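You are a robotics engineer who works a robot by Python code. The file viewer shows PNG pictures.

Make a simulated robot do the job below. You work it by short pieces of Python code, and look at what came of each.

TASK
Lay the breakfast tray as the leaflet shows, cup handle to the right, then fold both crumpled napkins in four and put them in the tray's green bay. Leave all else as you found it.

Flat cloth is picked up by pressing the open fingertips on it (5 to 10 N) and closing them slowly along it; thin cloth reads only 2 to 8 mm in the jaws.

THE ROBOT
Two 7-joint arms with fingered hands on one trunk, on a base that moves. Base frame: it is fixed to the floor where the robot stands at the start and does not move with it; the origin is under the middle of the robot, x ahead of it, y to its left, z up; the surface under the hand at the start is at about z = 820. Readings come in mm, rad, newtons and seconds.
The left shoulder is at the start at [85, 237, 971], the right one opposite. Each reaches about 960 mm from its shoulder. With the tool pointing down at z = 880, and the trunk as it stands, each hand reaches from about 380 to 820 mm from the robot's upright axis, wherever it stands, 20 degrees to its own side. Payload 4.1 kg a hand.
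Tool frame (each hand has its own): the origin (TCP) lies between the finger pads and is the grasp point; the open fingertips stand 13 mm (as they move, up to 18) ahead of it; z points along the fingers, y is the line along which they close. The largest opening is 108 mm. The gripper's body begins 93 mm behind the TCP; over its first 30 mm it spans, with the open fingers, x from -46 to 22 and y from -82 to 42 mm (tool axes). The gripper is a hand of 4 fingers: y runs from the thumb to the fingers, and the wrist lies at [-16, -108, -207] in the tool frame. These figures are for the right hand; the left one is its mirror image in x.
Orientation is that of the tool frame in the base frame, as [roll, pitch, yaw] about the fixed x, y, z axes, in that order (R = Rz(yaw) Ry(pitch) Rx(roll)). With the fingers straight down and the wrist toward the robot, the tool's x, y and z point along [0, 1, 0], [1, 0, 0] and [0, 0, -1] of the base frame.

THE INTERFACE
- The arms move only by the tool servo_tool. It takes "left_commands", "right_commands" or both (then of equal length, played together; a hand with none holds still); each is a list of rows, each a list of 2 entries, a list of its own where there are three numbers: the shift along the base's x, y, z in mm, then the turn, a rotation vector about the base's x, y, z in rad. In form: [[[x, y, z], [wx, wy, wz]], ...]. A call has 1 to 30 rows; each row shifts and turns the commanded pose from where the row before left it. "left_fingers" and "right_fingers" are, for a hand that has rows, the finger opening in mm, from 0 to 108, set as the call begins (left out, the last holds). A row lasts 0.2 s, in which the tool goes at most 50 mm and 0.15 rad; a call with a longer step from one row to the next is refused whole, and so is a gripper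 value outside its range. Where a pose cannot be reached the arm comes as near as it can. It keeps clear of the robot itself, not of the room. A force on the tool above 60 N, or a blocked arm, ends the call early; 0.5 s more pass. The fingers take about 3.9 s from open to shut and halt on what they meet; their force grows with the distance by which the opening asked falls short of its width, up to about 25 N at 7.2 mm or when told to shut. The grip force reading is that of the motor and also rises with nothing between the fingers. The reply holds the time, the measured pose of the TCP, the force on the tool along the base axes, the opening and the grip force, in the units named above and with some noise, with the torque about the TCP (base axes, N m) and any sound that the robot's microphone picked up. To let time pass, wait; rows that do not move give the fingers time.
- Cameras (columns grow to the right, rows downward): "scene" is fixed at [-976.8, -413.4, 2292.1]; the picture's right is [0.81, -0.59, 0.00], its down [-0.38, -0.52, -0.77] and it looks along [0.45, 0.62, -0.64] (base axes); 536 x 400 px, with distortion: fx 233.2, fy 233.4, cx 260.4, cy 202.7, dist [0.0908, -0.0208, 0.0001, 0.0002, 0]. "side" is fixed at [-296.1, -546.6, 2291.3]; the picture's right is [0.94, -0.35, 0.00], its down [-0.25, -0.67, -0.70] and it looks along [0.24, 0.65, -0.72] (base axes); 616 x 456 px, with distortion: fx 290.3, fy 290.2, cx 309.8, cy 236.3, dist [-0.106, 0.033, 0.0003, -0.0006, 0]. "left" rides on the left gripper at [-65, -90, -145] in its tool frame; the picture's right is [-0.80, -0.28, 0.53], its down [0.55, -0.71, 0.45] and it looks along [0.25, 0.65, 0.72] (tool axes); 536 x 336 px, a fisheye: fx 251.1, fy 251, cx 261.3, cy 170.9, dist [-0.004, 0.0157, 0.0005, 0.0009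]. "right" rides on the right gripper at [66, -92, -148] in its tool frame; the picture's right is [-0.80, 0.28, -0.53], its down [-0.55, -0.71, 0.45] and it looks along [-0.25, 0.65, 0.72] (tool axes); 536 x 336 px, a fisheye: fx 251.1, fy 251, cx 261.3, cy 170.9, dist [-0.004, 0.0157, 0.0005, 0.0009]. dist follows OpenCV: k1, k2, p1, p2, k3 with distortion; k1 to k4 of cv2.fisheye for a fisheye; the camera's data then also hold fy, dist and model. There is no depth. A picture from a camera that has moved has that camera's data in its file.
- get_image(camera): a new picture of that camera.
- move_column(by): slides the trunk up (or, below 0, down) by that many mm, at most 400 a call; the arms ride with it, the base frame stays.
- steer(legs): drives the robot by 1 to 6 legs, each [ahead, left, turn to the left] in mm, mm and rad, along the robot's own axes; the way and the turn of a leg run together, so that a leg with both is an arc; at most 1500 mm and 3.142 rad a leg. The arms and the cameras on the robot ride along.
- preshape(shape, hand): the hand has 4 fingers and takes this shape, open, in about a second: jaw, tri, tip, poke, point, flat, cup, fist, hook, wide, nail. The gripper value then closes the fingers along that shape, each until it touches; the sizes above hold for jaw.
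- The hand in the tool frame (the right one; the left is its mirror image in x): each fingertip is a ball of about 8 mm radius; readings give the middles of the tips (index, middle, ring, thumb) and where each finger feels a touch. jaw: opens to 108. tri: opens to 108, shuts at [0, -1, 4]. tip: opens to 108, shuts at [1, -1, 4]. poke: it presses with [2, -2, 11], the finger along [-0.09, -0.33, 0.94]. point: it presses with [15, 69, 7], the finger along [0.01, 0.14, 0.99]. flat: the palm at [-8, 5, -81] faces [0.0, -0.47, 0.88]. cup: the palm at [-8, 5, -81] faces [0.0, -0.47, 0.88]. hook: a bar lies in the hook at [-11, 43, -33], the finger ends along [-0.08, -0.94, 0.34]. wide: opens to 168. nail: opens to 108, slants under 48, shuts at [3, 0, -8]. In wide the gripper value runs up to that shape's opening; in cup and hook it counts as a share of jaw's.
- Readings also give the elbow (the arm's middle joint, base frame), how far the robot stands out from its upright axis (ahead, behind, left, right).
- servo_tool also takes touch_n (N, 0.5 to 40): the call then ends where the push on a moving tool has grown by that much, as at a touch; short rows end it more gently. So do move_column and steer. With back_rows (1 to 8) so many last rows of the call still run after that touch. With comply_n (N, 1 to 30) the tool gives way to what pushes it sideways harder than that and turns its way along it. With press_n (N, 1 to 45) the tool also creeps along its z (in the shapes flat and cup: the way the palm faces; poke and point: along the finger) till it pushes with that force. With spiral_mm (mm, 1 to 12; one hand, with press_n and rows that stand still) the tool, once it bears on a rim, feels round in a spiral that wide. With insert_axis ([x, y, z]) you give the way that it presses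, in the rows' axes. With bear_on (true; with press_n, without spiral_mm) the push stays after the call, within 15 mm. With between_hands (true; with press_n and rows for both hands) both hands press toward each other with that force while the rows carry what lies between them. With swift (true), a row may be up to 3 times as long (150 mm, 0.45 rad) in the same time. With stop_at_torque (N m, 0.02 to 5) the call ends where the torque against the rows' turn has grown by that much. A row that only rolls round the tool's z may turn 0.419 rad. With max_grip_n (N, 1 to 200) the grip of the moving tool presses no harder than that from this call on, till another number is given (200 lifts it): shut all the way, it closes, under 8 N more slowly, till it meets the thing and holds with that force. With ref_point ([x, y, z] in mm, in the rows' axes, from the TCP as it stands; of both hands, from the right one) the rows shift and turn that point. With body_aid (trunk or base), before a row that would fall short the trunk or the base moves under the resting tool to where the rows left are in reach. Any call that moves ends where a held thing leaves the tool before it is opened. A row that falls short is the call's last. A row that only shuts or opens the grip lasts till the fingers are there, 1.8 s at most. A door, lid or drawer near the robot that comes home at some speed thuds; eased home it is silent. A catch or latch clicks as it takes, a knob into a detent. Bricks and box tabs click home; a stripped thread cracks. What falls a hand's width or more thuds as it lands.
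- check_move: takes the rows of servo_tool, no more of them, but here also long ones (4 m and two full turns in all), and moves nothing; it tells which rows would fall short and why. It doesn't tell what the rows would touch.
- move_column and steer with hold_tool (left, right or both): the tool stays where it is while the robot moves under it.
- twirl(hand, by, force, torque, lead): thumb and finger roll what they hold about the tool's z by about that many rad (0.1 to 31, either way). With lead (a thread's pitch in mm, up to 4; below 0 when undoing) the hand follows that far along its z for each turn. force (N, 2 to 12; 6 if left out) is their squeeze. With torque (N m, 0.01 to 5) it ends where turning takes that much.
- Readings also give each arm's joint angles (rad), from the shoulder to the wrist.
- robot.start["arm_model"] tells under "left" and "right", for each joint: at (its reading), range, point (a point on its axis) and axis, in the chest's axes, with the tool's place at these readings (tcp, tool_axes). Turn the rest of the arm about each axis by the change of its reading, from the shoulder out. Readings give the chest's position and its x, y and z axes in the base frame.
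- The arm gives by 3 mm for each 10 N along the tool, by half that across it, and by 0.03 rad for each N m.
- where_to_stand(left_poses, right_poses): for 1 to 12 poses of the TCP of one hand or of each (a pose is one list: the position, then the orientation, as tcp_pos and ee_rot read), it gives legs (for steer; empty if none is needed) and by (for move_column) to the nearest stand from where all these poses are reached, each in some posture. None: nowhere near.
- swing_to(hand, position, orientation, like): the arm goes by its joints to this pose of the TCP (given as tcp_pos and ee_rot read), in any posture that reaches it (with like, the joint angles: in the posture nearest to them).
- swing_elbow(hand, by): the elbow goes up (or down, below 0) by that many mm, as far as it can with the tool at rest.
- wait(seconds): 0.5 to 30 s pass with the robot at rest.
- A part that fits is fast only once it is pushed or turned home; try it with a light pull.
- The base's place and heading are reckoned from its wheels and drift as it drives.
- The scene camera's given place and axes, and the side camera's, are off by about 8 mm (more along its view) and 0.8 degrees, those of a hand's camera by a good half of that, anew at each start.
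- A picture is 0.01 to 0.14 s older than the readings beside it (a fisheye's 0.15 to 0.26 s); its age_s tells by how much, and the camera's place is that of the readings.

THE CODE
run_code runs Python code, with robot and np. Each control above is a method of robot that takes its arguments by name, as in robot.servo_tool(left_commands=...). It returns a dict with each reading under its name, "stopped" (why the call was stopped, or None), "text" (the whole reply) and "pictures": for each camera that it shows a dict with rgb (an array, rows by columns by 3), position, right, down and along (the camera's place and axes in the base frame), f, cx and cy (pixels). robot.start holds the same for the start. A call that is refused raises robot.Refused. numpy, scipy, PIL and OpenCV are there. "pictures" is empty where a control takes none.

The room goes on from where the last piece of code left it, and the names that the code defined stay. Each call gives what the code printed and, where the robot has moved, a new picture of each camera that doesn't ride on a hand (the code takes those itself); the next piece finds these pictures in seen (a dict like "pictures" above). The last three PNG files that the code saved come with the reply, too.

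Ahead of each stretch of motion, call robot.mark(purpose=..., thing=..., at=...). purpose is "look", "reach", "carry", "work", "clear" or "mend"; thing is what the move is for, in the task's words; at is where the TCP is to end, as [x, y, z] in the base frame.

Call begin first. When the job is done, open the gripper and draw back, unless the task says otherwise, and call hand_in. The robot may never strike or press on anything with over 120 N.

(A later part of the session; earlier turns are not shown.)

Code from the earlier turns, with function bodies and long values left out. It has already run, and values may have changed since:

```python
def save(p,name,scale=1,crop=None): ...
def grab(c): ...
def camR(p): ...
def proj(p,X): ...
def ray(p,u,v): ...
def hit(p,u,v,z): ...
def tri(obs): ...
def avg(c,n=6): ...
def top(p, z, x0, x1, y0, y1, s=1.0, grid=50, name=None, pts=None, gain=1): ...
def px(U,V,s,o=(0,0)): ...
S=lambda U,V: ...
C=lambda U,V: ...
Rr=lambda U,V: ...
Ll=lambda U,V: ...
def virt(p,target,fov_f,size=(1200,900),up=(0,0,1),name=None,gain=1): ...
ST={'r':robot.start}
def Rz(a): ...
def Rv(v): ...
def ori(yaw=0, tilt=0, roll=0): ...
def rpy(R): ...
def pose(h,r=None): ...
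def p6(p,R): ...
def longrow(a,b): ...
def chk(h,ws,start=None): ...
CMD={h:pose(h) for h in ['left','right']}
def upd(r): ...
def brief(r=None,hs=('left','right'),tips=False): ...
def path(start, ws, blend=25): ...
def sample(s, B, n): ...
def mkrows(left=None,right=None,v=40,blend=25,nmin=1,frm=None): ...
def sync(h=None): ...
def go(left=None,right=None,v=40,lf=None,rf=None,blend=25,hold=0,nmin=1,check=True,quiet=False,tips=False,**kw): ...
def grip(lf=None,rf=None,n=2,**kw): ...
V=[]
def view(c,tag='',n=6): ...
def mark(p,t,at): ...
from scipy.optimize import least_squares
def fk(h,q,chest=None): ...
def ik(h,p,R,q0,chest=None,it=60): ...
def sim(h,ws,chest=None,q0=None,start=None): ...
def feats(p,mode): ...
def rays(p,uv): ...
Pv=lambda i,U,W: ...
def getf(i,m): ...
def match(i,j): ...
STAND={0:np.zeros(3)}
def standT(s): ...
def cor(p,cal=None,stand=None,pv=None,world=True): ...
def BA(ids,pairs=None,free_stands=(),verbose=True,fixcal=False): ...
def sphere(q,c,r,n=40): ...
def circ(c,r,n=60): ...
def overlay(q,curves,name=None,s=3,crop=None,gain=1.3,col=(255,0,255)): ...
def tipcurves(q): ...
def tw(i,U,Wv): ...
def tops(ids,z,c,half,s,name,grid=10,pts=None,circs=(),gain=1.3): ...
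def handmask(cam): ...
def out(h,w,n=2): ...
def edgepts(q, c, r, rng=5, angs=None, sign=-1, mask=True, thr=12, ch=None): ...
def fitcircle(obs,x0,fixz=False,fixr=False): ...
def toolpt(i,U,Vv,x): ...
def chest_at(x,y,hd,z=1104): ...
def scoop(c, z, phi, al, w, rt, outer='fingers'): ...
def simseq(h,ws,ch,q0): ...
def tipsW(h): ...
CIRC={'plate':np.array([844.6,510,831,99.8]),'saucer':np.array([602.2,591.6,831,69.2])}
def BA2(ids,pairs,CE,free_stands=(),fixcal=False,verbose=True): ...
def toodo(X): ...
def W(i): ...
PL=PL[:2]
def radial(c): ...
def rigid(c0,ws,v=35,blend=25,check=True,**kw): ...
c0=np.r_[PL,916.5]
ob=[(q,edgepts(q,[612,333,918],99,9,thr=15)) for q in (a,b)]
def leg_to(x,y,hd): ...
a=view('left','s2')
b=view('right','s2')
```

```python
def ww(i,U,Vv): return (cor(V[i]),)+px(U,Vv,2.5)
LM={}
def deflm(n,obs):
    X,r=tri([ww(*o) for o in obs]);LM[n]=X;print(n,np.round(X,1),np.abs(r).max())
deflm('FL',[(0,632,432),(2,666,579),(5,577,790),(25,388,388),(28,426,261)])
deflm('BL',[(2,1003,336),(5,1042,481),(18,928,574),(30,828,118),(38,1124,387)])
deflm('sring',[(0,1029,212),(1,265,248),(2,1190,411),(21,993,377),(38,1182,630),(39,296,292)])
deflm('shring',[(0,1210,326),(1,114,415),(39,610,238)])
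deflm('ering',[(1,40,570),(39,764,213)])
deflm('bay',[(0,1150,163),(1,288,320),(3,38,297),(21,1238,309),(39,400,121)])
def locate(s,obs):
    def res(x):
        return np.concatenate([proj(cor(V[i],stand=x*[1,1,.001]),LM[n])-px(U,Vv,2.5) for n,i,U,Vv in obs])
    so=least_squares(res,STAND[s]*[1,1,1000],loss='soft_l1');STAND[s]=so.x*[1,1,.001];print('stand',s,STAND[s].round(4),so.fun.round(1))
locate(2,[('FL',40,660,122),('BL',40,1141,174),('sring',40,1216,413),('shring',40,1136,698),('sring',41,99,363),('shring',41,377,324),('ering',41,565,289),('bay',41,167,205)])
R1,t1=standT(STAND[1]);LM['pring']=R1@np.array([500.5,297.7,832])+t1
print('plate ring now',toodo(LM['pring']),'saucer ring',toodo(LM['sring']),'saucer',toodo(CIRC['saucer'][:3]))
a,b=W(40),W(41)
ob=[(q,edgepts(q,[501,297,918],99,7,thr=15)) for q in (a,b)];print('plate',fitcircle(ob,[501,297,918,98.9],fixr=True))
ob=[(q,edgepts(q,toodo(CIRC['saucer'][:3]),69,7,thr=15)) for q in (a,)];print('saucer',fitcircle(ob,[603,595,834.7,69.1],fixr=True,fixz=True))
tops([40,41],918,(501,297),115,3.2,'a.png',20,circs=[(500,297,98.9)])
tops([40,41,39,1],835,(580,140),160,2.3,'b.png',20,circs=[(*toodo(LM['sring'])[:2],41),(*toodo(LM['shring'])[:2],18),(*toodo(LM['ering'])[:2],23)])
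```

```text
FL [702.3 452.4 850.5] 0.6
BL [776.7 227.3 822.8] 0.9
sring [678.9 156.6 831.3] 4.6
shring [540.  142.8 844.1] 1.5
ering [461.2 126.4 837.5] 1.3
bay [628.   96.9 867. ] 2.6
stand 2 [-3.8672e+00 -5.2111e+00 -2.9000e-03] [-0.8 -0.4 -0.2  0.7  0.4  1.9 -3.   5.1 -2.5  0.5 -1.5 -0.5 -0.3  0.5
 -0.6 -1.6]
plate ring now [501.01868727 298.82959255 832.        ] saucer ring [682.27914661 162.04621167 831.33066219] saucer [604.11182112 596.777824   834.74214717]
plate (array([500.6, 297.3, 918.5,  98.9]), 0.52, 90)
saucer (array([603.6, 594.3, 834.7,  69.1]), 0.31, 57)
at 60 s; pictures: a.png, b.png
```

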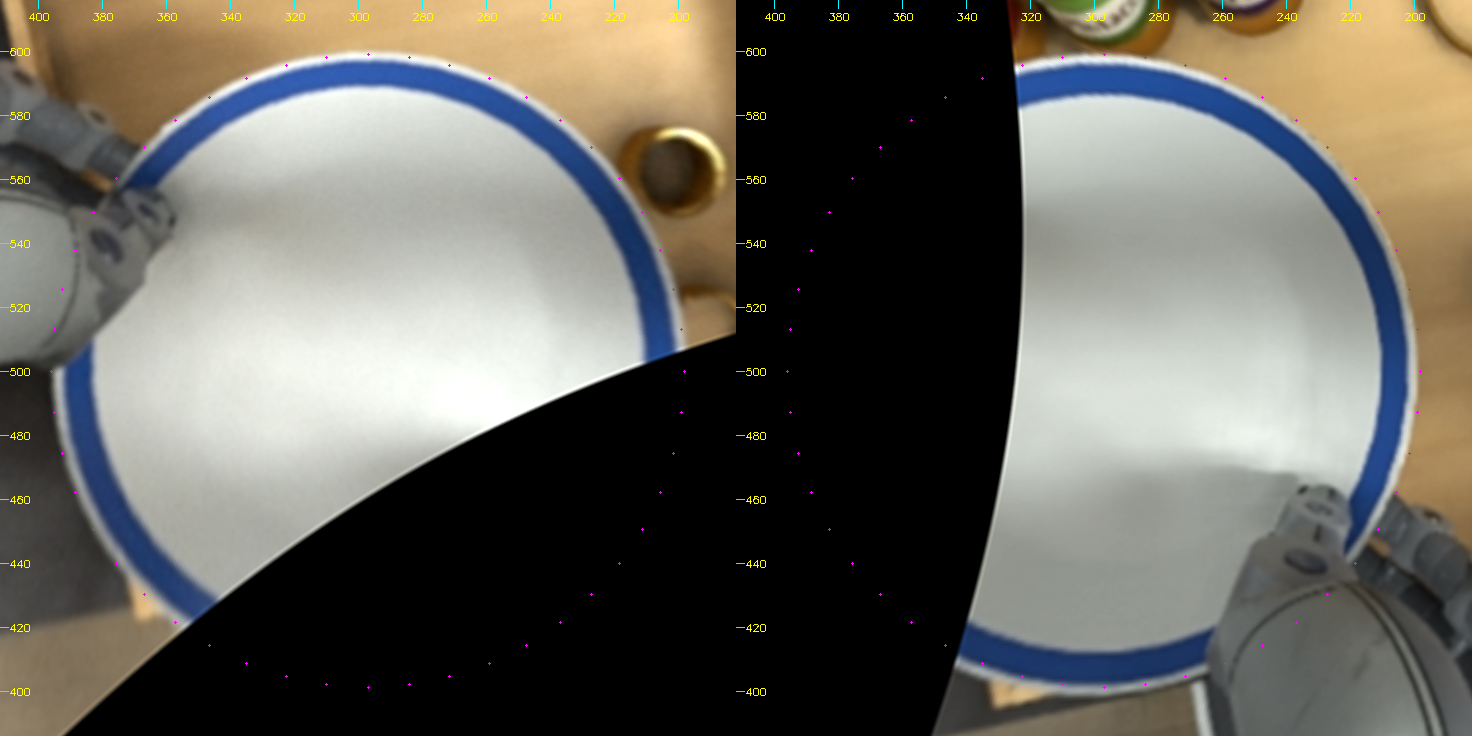

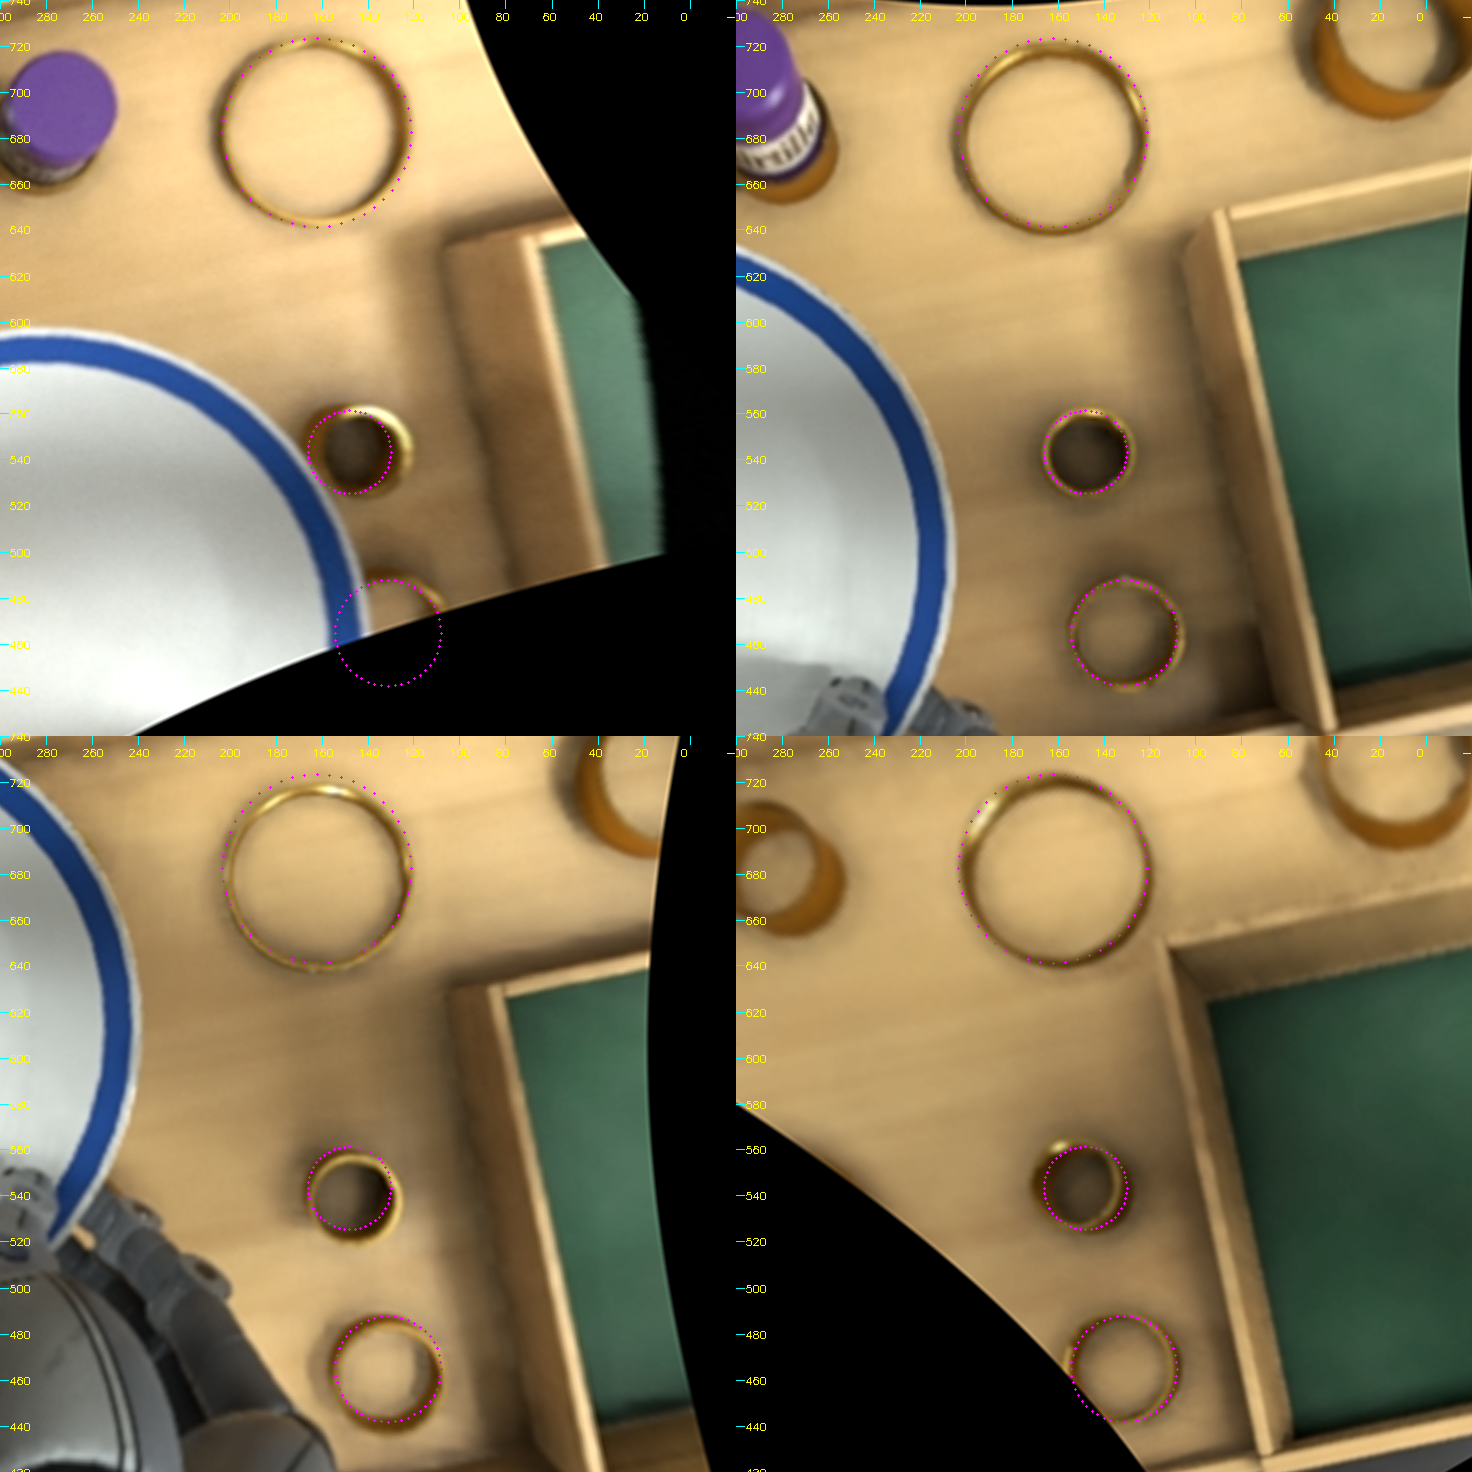

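```python
c0=np.array([500.6,297.3,918.5])
dz=853.5-(CMD['left'][0][2]+CMD['right'][0][2])/2
rigid(c0,[([500.8,298.2,918.5+dz+20],np.eye(3)),([500.8,298.2,918.5+dz],np.eye(3))],v=9,blend=5)
PR=np.array([500.8,298.2]);radial(PR)
a=W(view('left','platedown'));b=W(view('right','platedown'))
ob=[(q,edgepts(q,np.r_[PR,847],99,7,thr=10)) for q in (a,b)];print('plate',fitcircle(ob,np.r_[PR,847,98.9],fixr=True))
save(a,'a.png',2.5);save(b,'b.png',2.5)
```

```text
t 62.6 stopped: None | base [18.3, 301.2, 0.174] chest z 1204.3
  left [548.6 369.6 856.9] rot [-0.1 31.4 56.8] F [2.2, 1.4, 10.2] T [0.09, 0.03, -0.06] w 9.8 g 9.9 q [1.134, 0.518, -1.253, 1.927, 1.152, -1.676, 2.398] elb [393.0, 703.0, 1087.0]
    tips [[-8.2, 16.3, 5.3], [9.0, 14.9, 4.4], [27.0, -4.0, -71.0], [-1.7, -2.1, 0.5]]
  right [453.5 225.2 853.7] rot [   0.    32.3 -123. ] F [-0.9, 0.2, -3.0] T [-0.18, -0.22, 0.17] w 9.4 g 9.8 q [0.944, 0.923, -1.147, 2.164, -1.883, 1.635, 0.557] elb [454.0, -112.0, 1099.0]
    tips [[10.4, 14.9, 3.4], [-9.0, 15.3, 3.9], [-27.0, -4.6, -71.3], [2.2, -3.5, 0.9]]
   > left_touch: [[-8.9, 11.8, 0.1], [11.7, 49.1, -23.7], -, [-1.9, 2.4, 4.9]]
   > right_touch: [[10.4, 12.0, -1.9], [-9.1, 11.1, 0.2], -, [1.7, 1.7, 5.0]]
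   > left joints allow a turn about the tool's z of: [1.745, -0.873]
   > right joints allow a turn about the tool's z of: [2.793, -1.92]
left [(97.5, 843.9), (96.7, 845.4), (122.3, 919.5), (83.9, 857.6)]
right [(98.3, 842.9), (98.2, 842.2), (124.1, 916.4), (83.6, 854.8)]
plate (array([499.9, 297.4, 849.5,  98.9]), 0.31, 103)
at 63 s; pictures: scene, side, a.png, b.png
```

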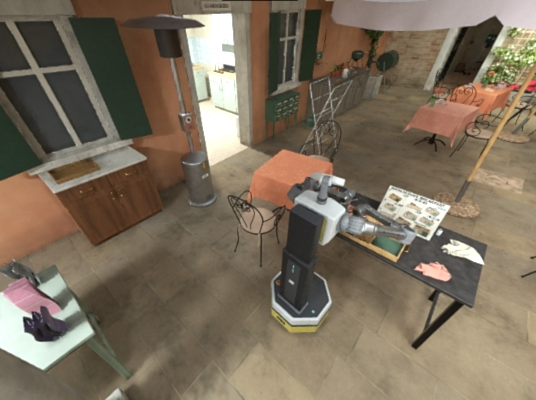

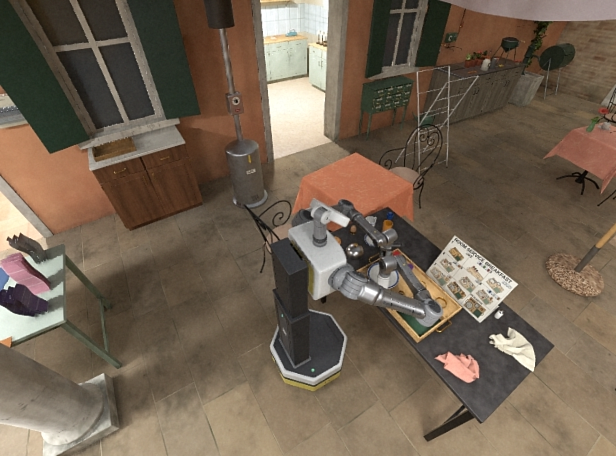

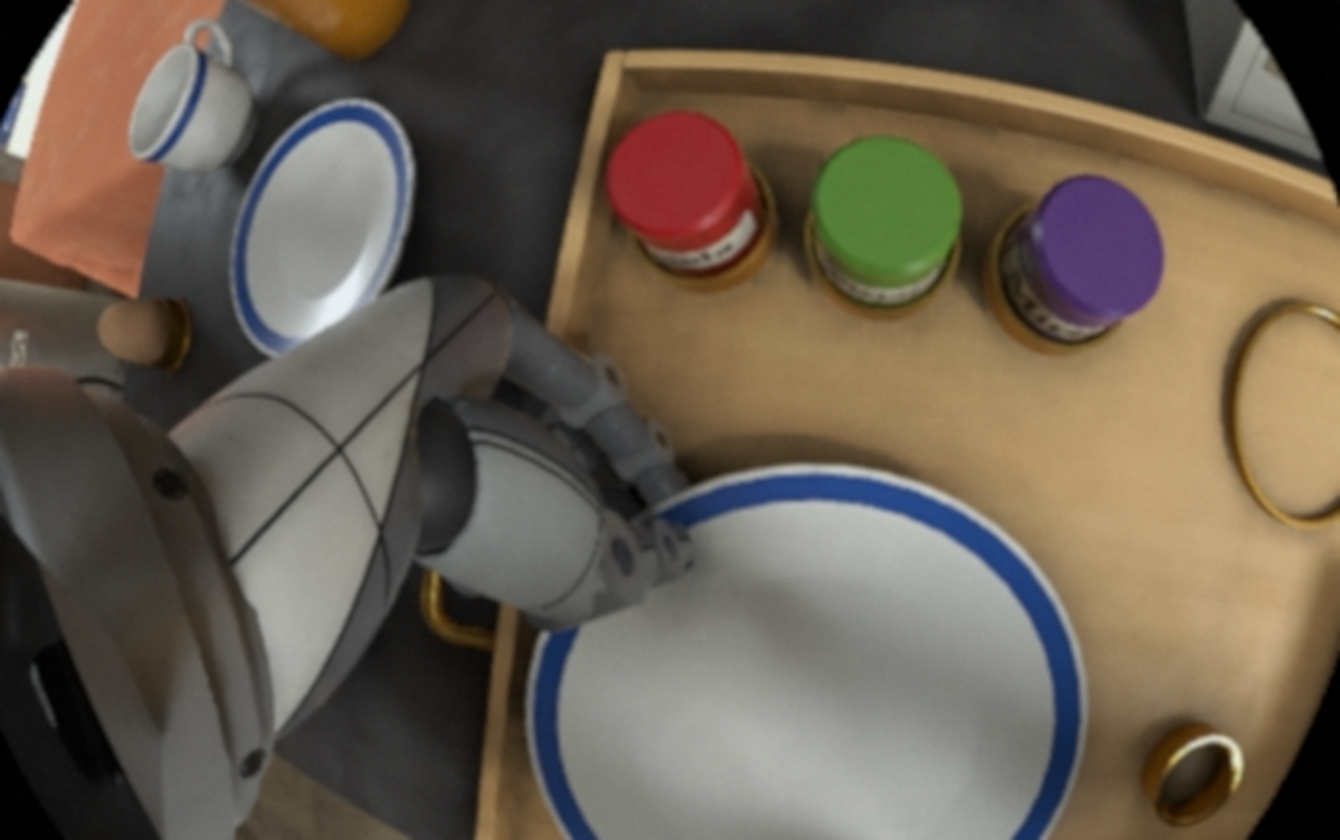

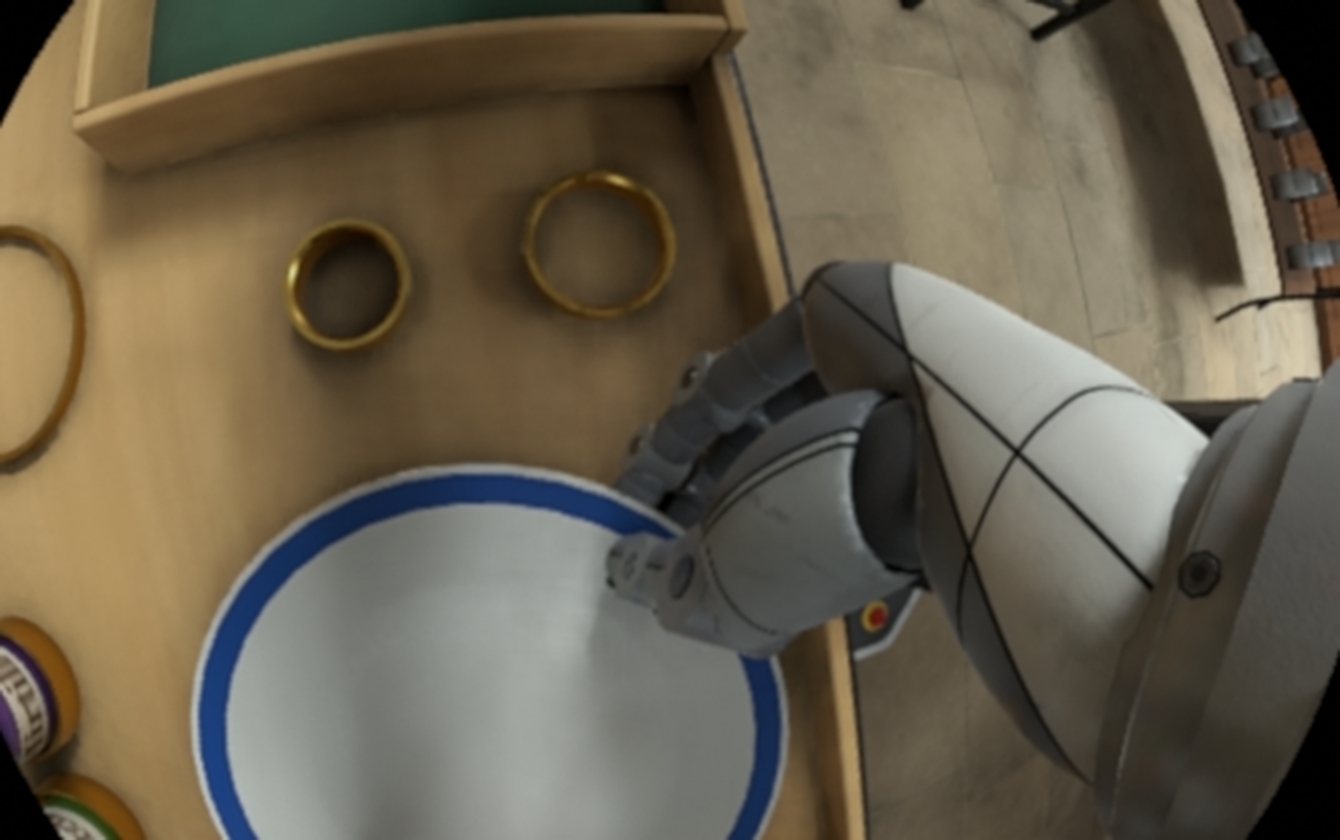

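```python
mark('clear','plate',[500,298,900])
go(left=[scoop(PR,843,56,23,20,100),scoop(PR,841,55,18,30,111)],right=[scoop(PR,840,-123,32,20,102),scoop(PR,839.5,-116,32,30,111)],lf=30,rf=30,nmin=6,blend=3,hold=1,tips=True)
radial(PR)
a=W(view('left','platerel'));b=W(view('right','platerel'))
ob=[(q,edgepts(q,np.r_[PR,847],99,7,thr=10)) for q in (a,b)];print('plate',fitcircle(ob,np.r_[PR,847,98.9],fixr=True))
overlay(a,[circ(np.r_[PR,846],98.9,120)],'a.png',s=2.5)
overlay(b,[circ(np.r_[PR,846],98.9,120)],'b.png',s=2.5);
```

```text
t 66.2 stopped: None | base [18.3, 301.3, 0.174] chest z 1204.2
  left [551.7 370.1 852.9] rot [ 0.2 17.7 54.9] F [-0.6, -2.5, 2.7] T [-0.23, 0.05, -0.08] w 32.5 g 0.0 q [1.196, 0.45, -1.374, 1.943, 1.018, -1.796, 2.48] elb [409.0, 674.0, 1097.0]
    tips [[-9.4, 23.0, 4.2], [9.0, 25.8, 3.3], [26.9, -8.2, -59.5], [1.0, -23.9, 3.2]]
  right [458.9 214.5 855.2] rot [   0.    32.  -116.1] F [-1.5, 1.4, -3.6] T [-0.22, -0.52, 0.15] w 31.8 g 0.1 q [0.949, 0.97, -1.154, 2.162, -1.874, 1.616, 0.401] elb [449.0, -125.0, 1110.0]
    tips [[8.7, 23.3, 3.5], [-8.7, 22.9, 4.2], [-27.4, -8.4, -59.7], [-1.2, -24.0, 3.0]]
   > left_touch: [-, [14.2, 52.4, -14.7], -, -]
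   > left joints allow a turn about the tool's z of: [1.92, -0.698]
   > right joints allow a turn about the tool's z of: [4.363, -1.222]
  err left [-0.9 -2.1  1. ] [ 0.006 -0.001 -0.003]
  err right [-0.9  0.4  0.1] [ 0.    -0.    -0.001]
left [(109.2, 841.9), (112.0, 841.9), (101.9, 912.2), (64.4, 857.1)]
right [(111.8, 839.9), (111.2, 839.5), (121.4, 910.3), (71.7, 865.4)]
plate (array([499. , 296.5, 848. ,  98.9]), 0.61, 99)
at 66 s; pictures: scene, side, a.png, b.png
```

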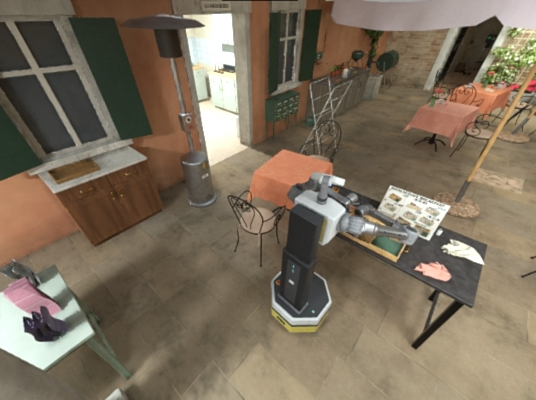

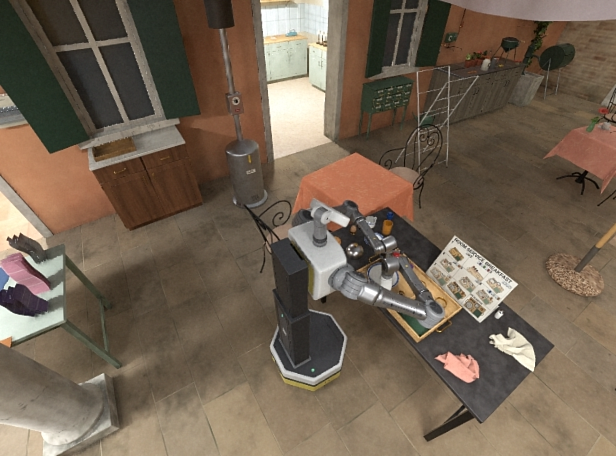

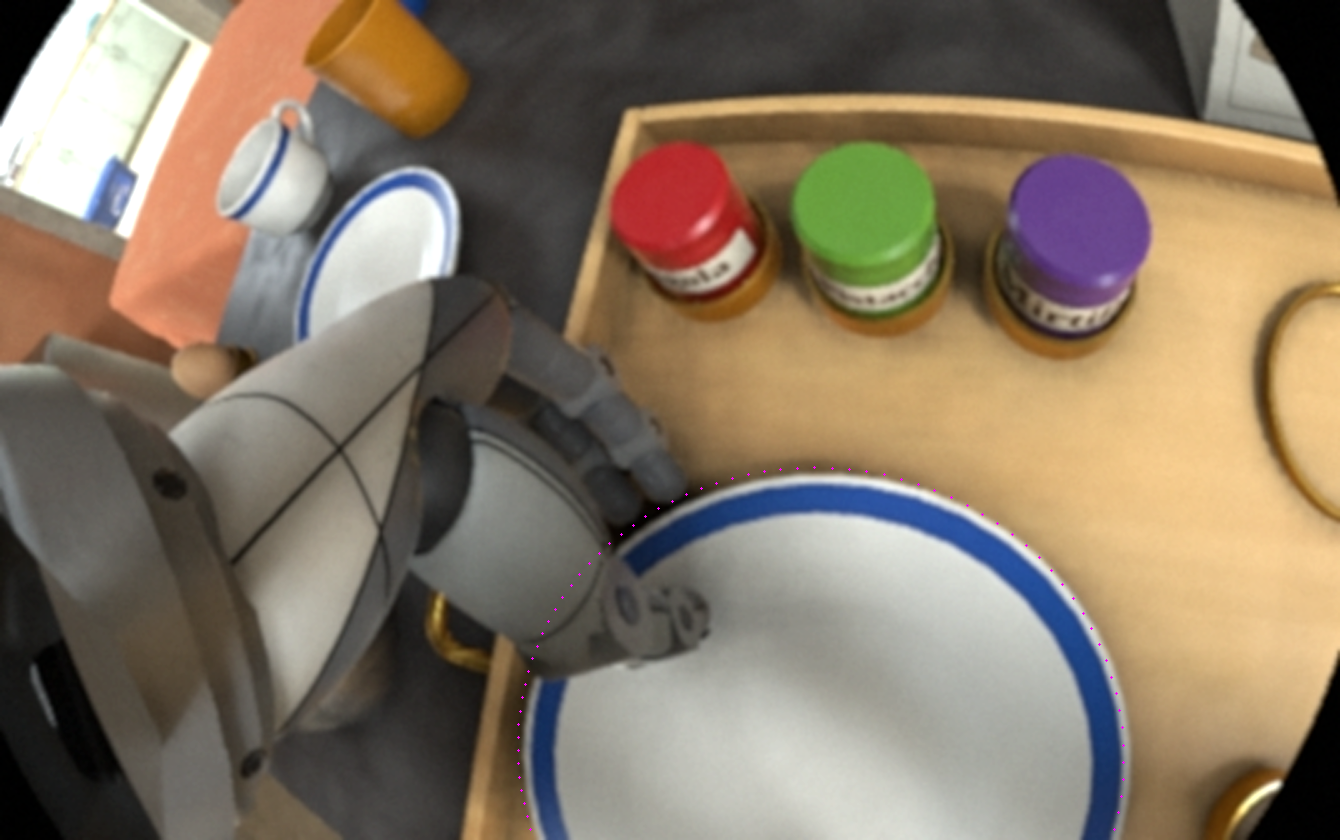

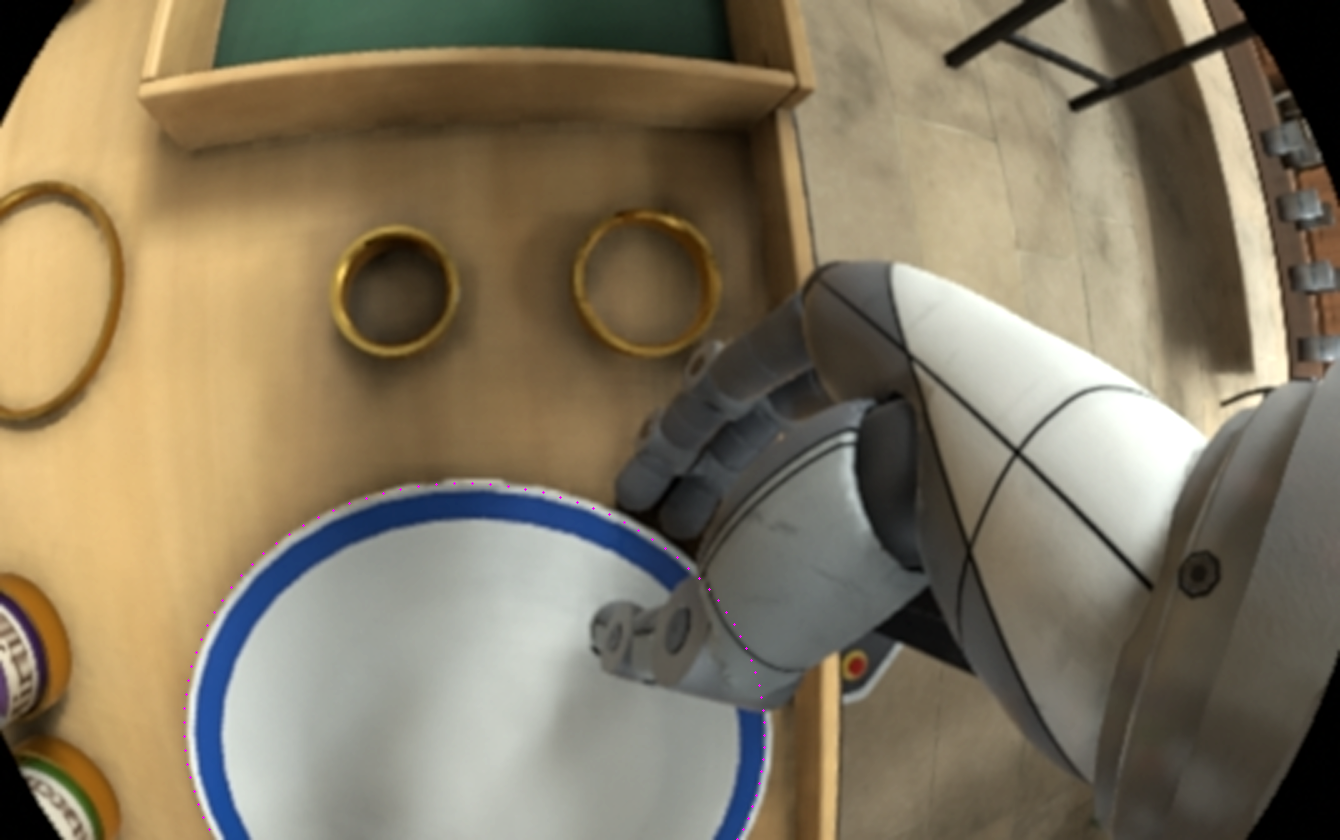

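```python
pl,Rl=CMD['left'];pr,Rr_=CMD['right']
SA=np.array([603.6,594.5])
mark('reach','saucer',[603,594,825])
go(left=[(pl+[1,0,70],Rl),([595,590,960],ori(-35))],right=[(pr+[-1,-1,75],Rr_),([500,-90,990],ori(0))],lf=40,rf=40,v=42)
upd(robot.preshape(shape='wide',hand='left'));brief(hs=['left'],tips=True)
a=view('left','oversaucer');b=view('right','rest');c=view('side')
save(a,'a.png',2.5);save(b,'b.png',2.5);save(c,'c.png',8,(310,190,470,340))
```

```text
t 71.1 stopped: None | base [18.3, 301.3, 0.174] chest z 1203.4
  left [593.4 590.8 959.1] rot [ -0.1  -0.2 -35. ] F [-1.3, -0.7, 1.6] T [0.16, -0.12, 0.24] w 39.9 g 0.0 q [1.314, 1.246, -1.491, 2.121, 1.141, -0.679, 0.583] elb [255.0, 882.0, 1247.0]
  right [500.3 -89.2 990.4] rot [ 0.2 -0.2 -0.1] F [-0.5, 1.2, -0.2] T [-0.12, 0.03, -0.12] w 40.4 g 0.0 q [0.894, 2.131, -1.232, 2.253, -1.911, 0.588, -2.232] elb [154.0, -265.0, 1373.0]
   > left joints allow a turn about the tool's z of: [3.491, -2.443]
   > right joints allow a turn about the tool's z of: [6.283, 0.0]
  err left [-1.6  0.8 -0.9] [-0.004 -0.002  0.   ]
  err right [0.3 0.8 0.4] [ 0.003 -0.004 -0.002]
t 72.0 stopped: None | base [18.3, 301.3, 0.174] chest z 1203.4
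  left [593.6 590.9 959.2] rot [ -0.1  -0.2 -35. ] F [-1.0, -0.6, 1.7] T [0.14, -0.07, 0.22] w 157.2 g 0.1 q [1.314, 1.246, -1.491, 2.121, 1.141, -0.679, 0.583] elb [255.0, 882.0, 1248.0]
    tips [[-9.5, 89.6, -18.1], [8.8, 88.9, -17.1], [30.6, 81.4, -17.4], [10.2, -89.0, -14.9]]
at 72 s; pictures: scene, side, a.png, b.png, c.png
```

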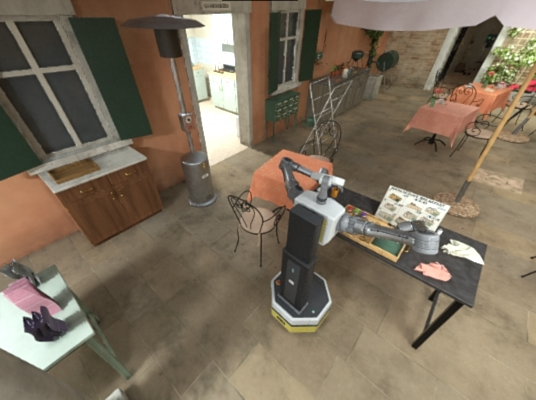

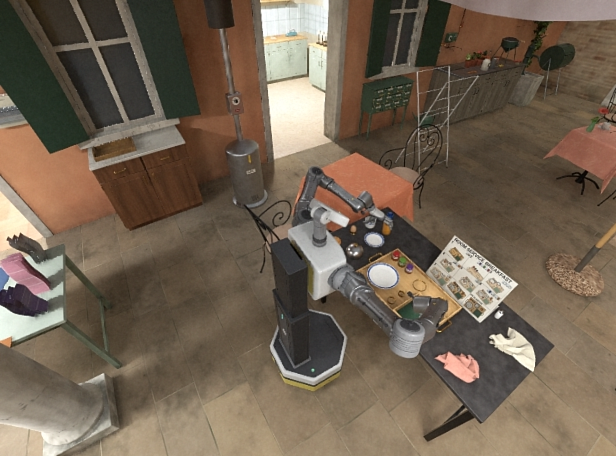

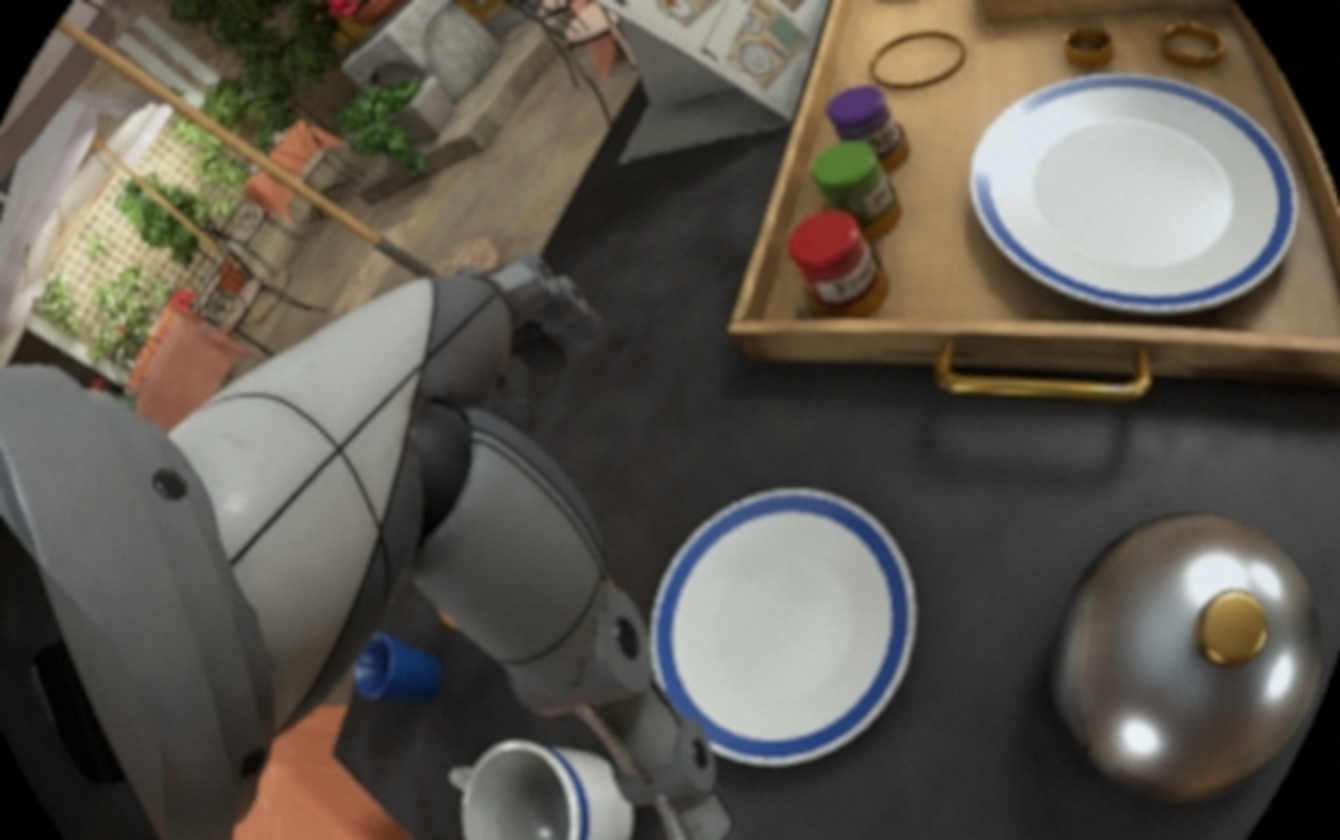

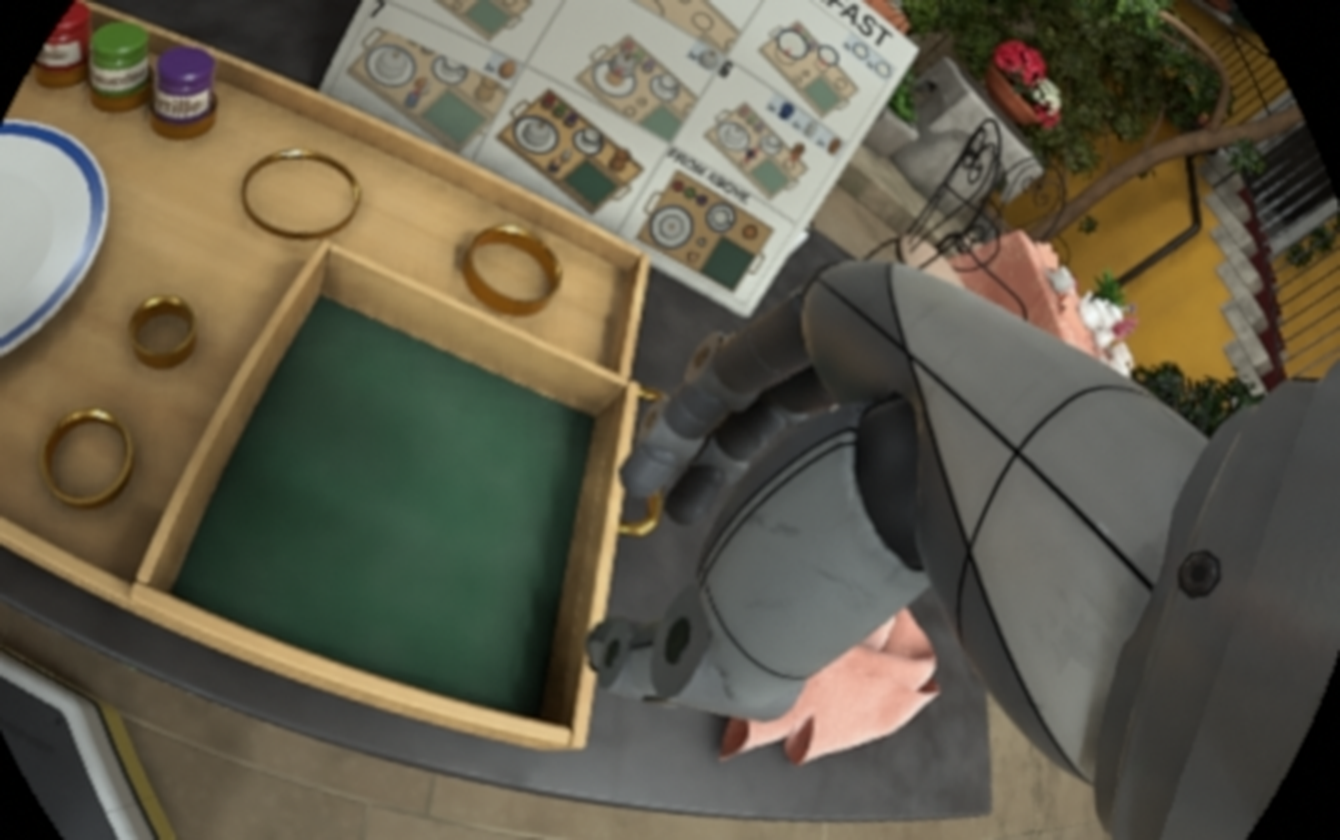

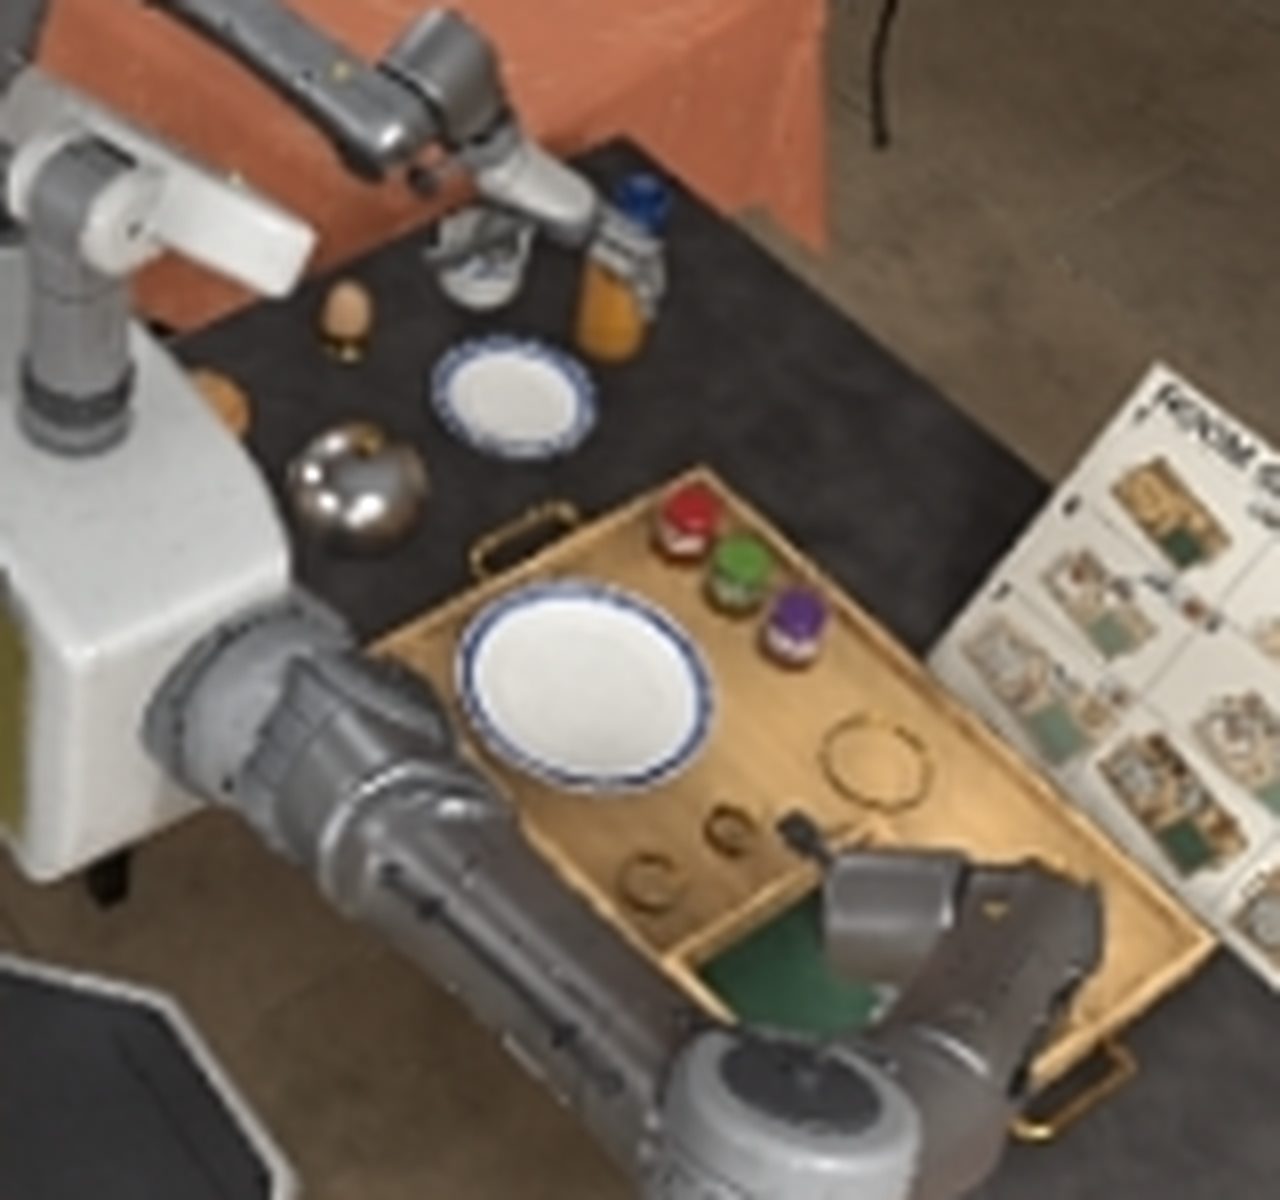

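```python
print([(p['id'],p['cam'],p['tag']) for p in V[40:]])
a=W(46)
ob=[(W(i),edgepts(W(i),[603.6,594.5,835],69,7,thr=15)) for i in (46,)];print('saucer',fitcircle(ob,[603,595,835,69.1],fixr=True,fixz=True),fitcircle(ob,[603,595,835,69.1],fixr=True))
ob=[(W(i),edgepts(W(i),[603.6,594.5,835],69,7,thr=15)) for i in (46,40,42,44)];print('saucer',fitcircle(ob,[603,595,835,69.1]))
ob=[(W(i),edgepts(W(i),[499,297,847],99,7,thr=10)) for i in (46,47,44,45)];print('plate',fitcircle(ob,[499,297,847,98.9]))
print('FL',hit(a,*px(728,330,2.5),850.5),toodo(LM['FL']))
print('cup rim',tri([tw(24,620,802),tw(38,190,347),tw(40,243,130),tw(42,162,103),tw(46,517,803),tw(2,338,735)]))
print('cup handle top',tri([tw(24,613,703),tw(40,270,58),tw(42,198,22),tw(46,453,775),tw(25,72,55)]))
print('glass rim',tri([tw(24,804,645),tw(25,204,72),tw(38,271,231),tw(36,395,675)]))
print('eggcup rim',tri([tw(24,652,490),tw(38,276,92),tw(46,375,667)]))
print('egg',tri([tw(40,216,338),tw(42,133,330),tw(44,203,369)]+[(W(48),)+px(347,310,8,(310,190))]))
print('knob',tri([tw(46,1233,626),tw(38,308,818)]+[(W(48),)+px(367,433,8,(310,190))]))
print('bun',hit(W(7),*proj(V[7],[348,697,820]),845))
tops([46,47,45,1],834,(682,162),70,5,'a.png',20,circs=[(681,161,41)])
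```

```text
[(40, 'left', 's2'), (41, 'right', 's2'), (42, 'left', 'platedown'), (43, 'right', 'platedown'), (44, 'left', 'platerel'), (45, 'right', 'platerel'), (46, 'left', 'oversaucer'), (47, 'right', 'rest'), (48, 'side', '')]
saucer (array([602.3, 595. , 835. ,  69.1]), 0.12, 80) (array([602.3, 595.1, 835.1,  69.1]), 0.13, 80)
saucer (array([602.7, 595.2, 834.4,  69.4]), 0.27, 239)
plate (array([500.2, 295.8, 846.5,  98.6]), 0.34, 210)
FL [702.91714696 458.51674331 850.5       ] [704.79638104 457.94071203 850.54721184]
cup rim (array([646.70121477, 737.30507261, 878.13103759]), [array([1.3, 3.3]), array([ 0.1, -0.4]), array([-1.1, -1.1]), array([ 0.4, -2.5]), array([-0.1,  2.3]), array([1.6, 0. ])])
cup handle top (array([701.93361199, 758.96087073, 869.34167963]), [array([ 0.6, -1.2]), array([-1. , -0.2]), array([-0. ,  0.1]), array([ 0.4, -0.1]), array([-0.5,  0.7])])
glass rim (array([730.98634131, 646.62405522, 903.00934079]), [array([0.1, 0. ]), array([-0.4,  1.7]), array([-0.5, -1.5]), array([-0.8,  0.4])])
eggcup rim (array([827.85296979, 763.81867284, 857.68485359]), [array([ 0.2, -0.6]), array([-0.7, -0.2]), array([0.9, 0.2])])
egg (array([504.85813309, 724.24564568, 850.79887215]), [array([-1.6, -0.5]), array([ 0.3, -0.3]), array([0.3, 0.3]), array([0. , 0.3])])
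knob (array([425.68280486, 539.88959661, 907.83841824]), [array([-2.2,  0.6]), array([-1.7,  0.7]), array([0. , 0.4])])
bun [333.18461945 666.13942176 845.        ]
at 72 s; pictures: a.png
```

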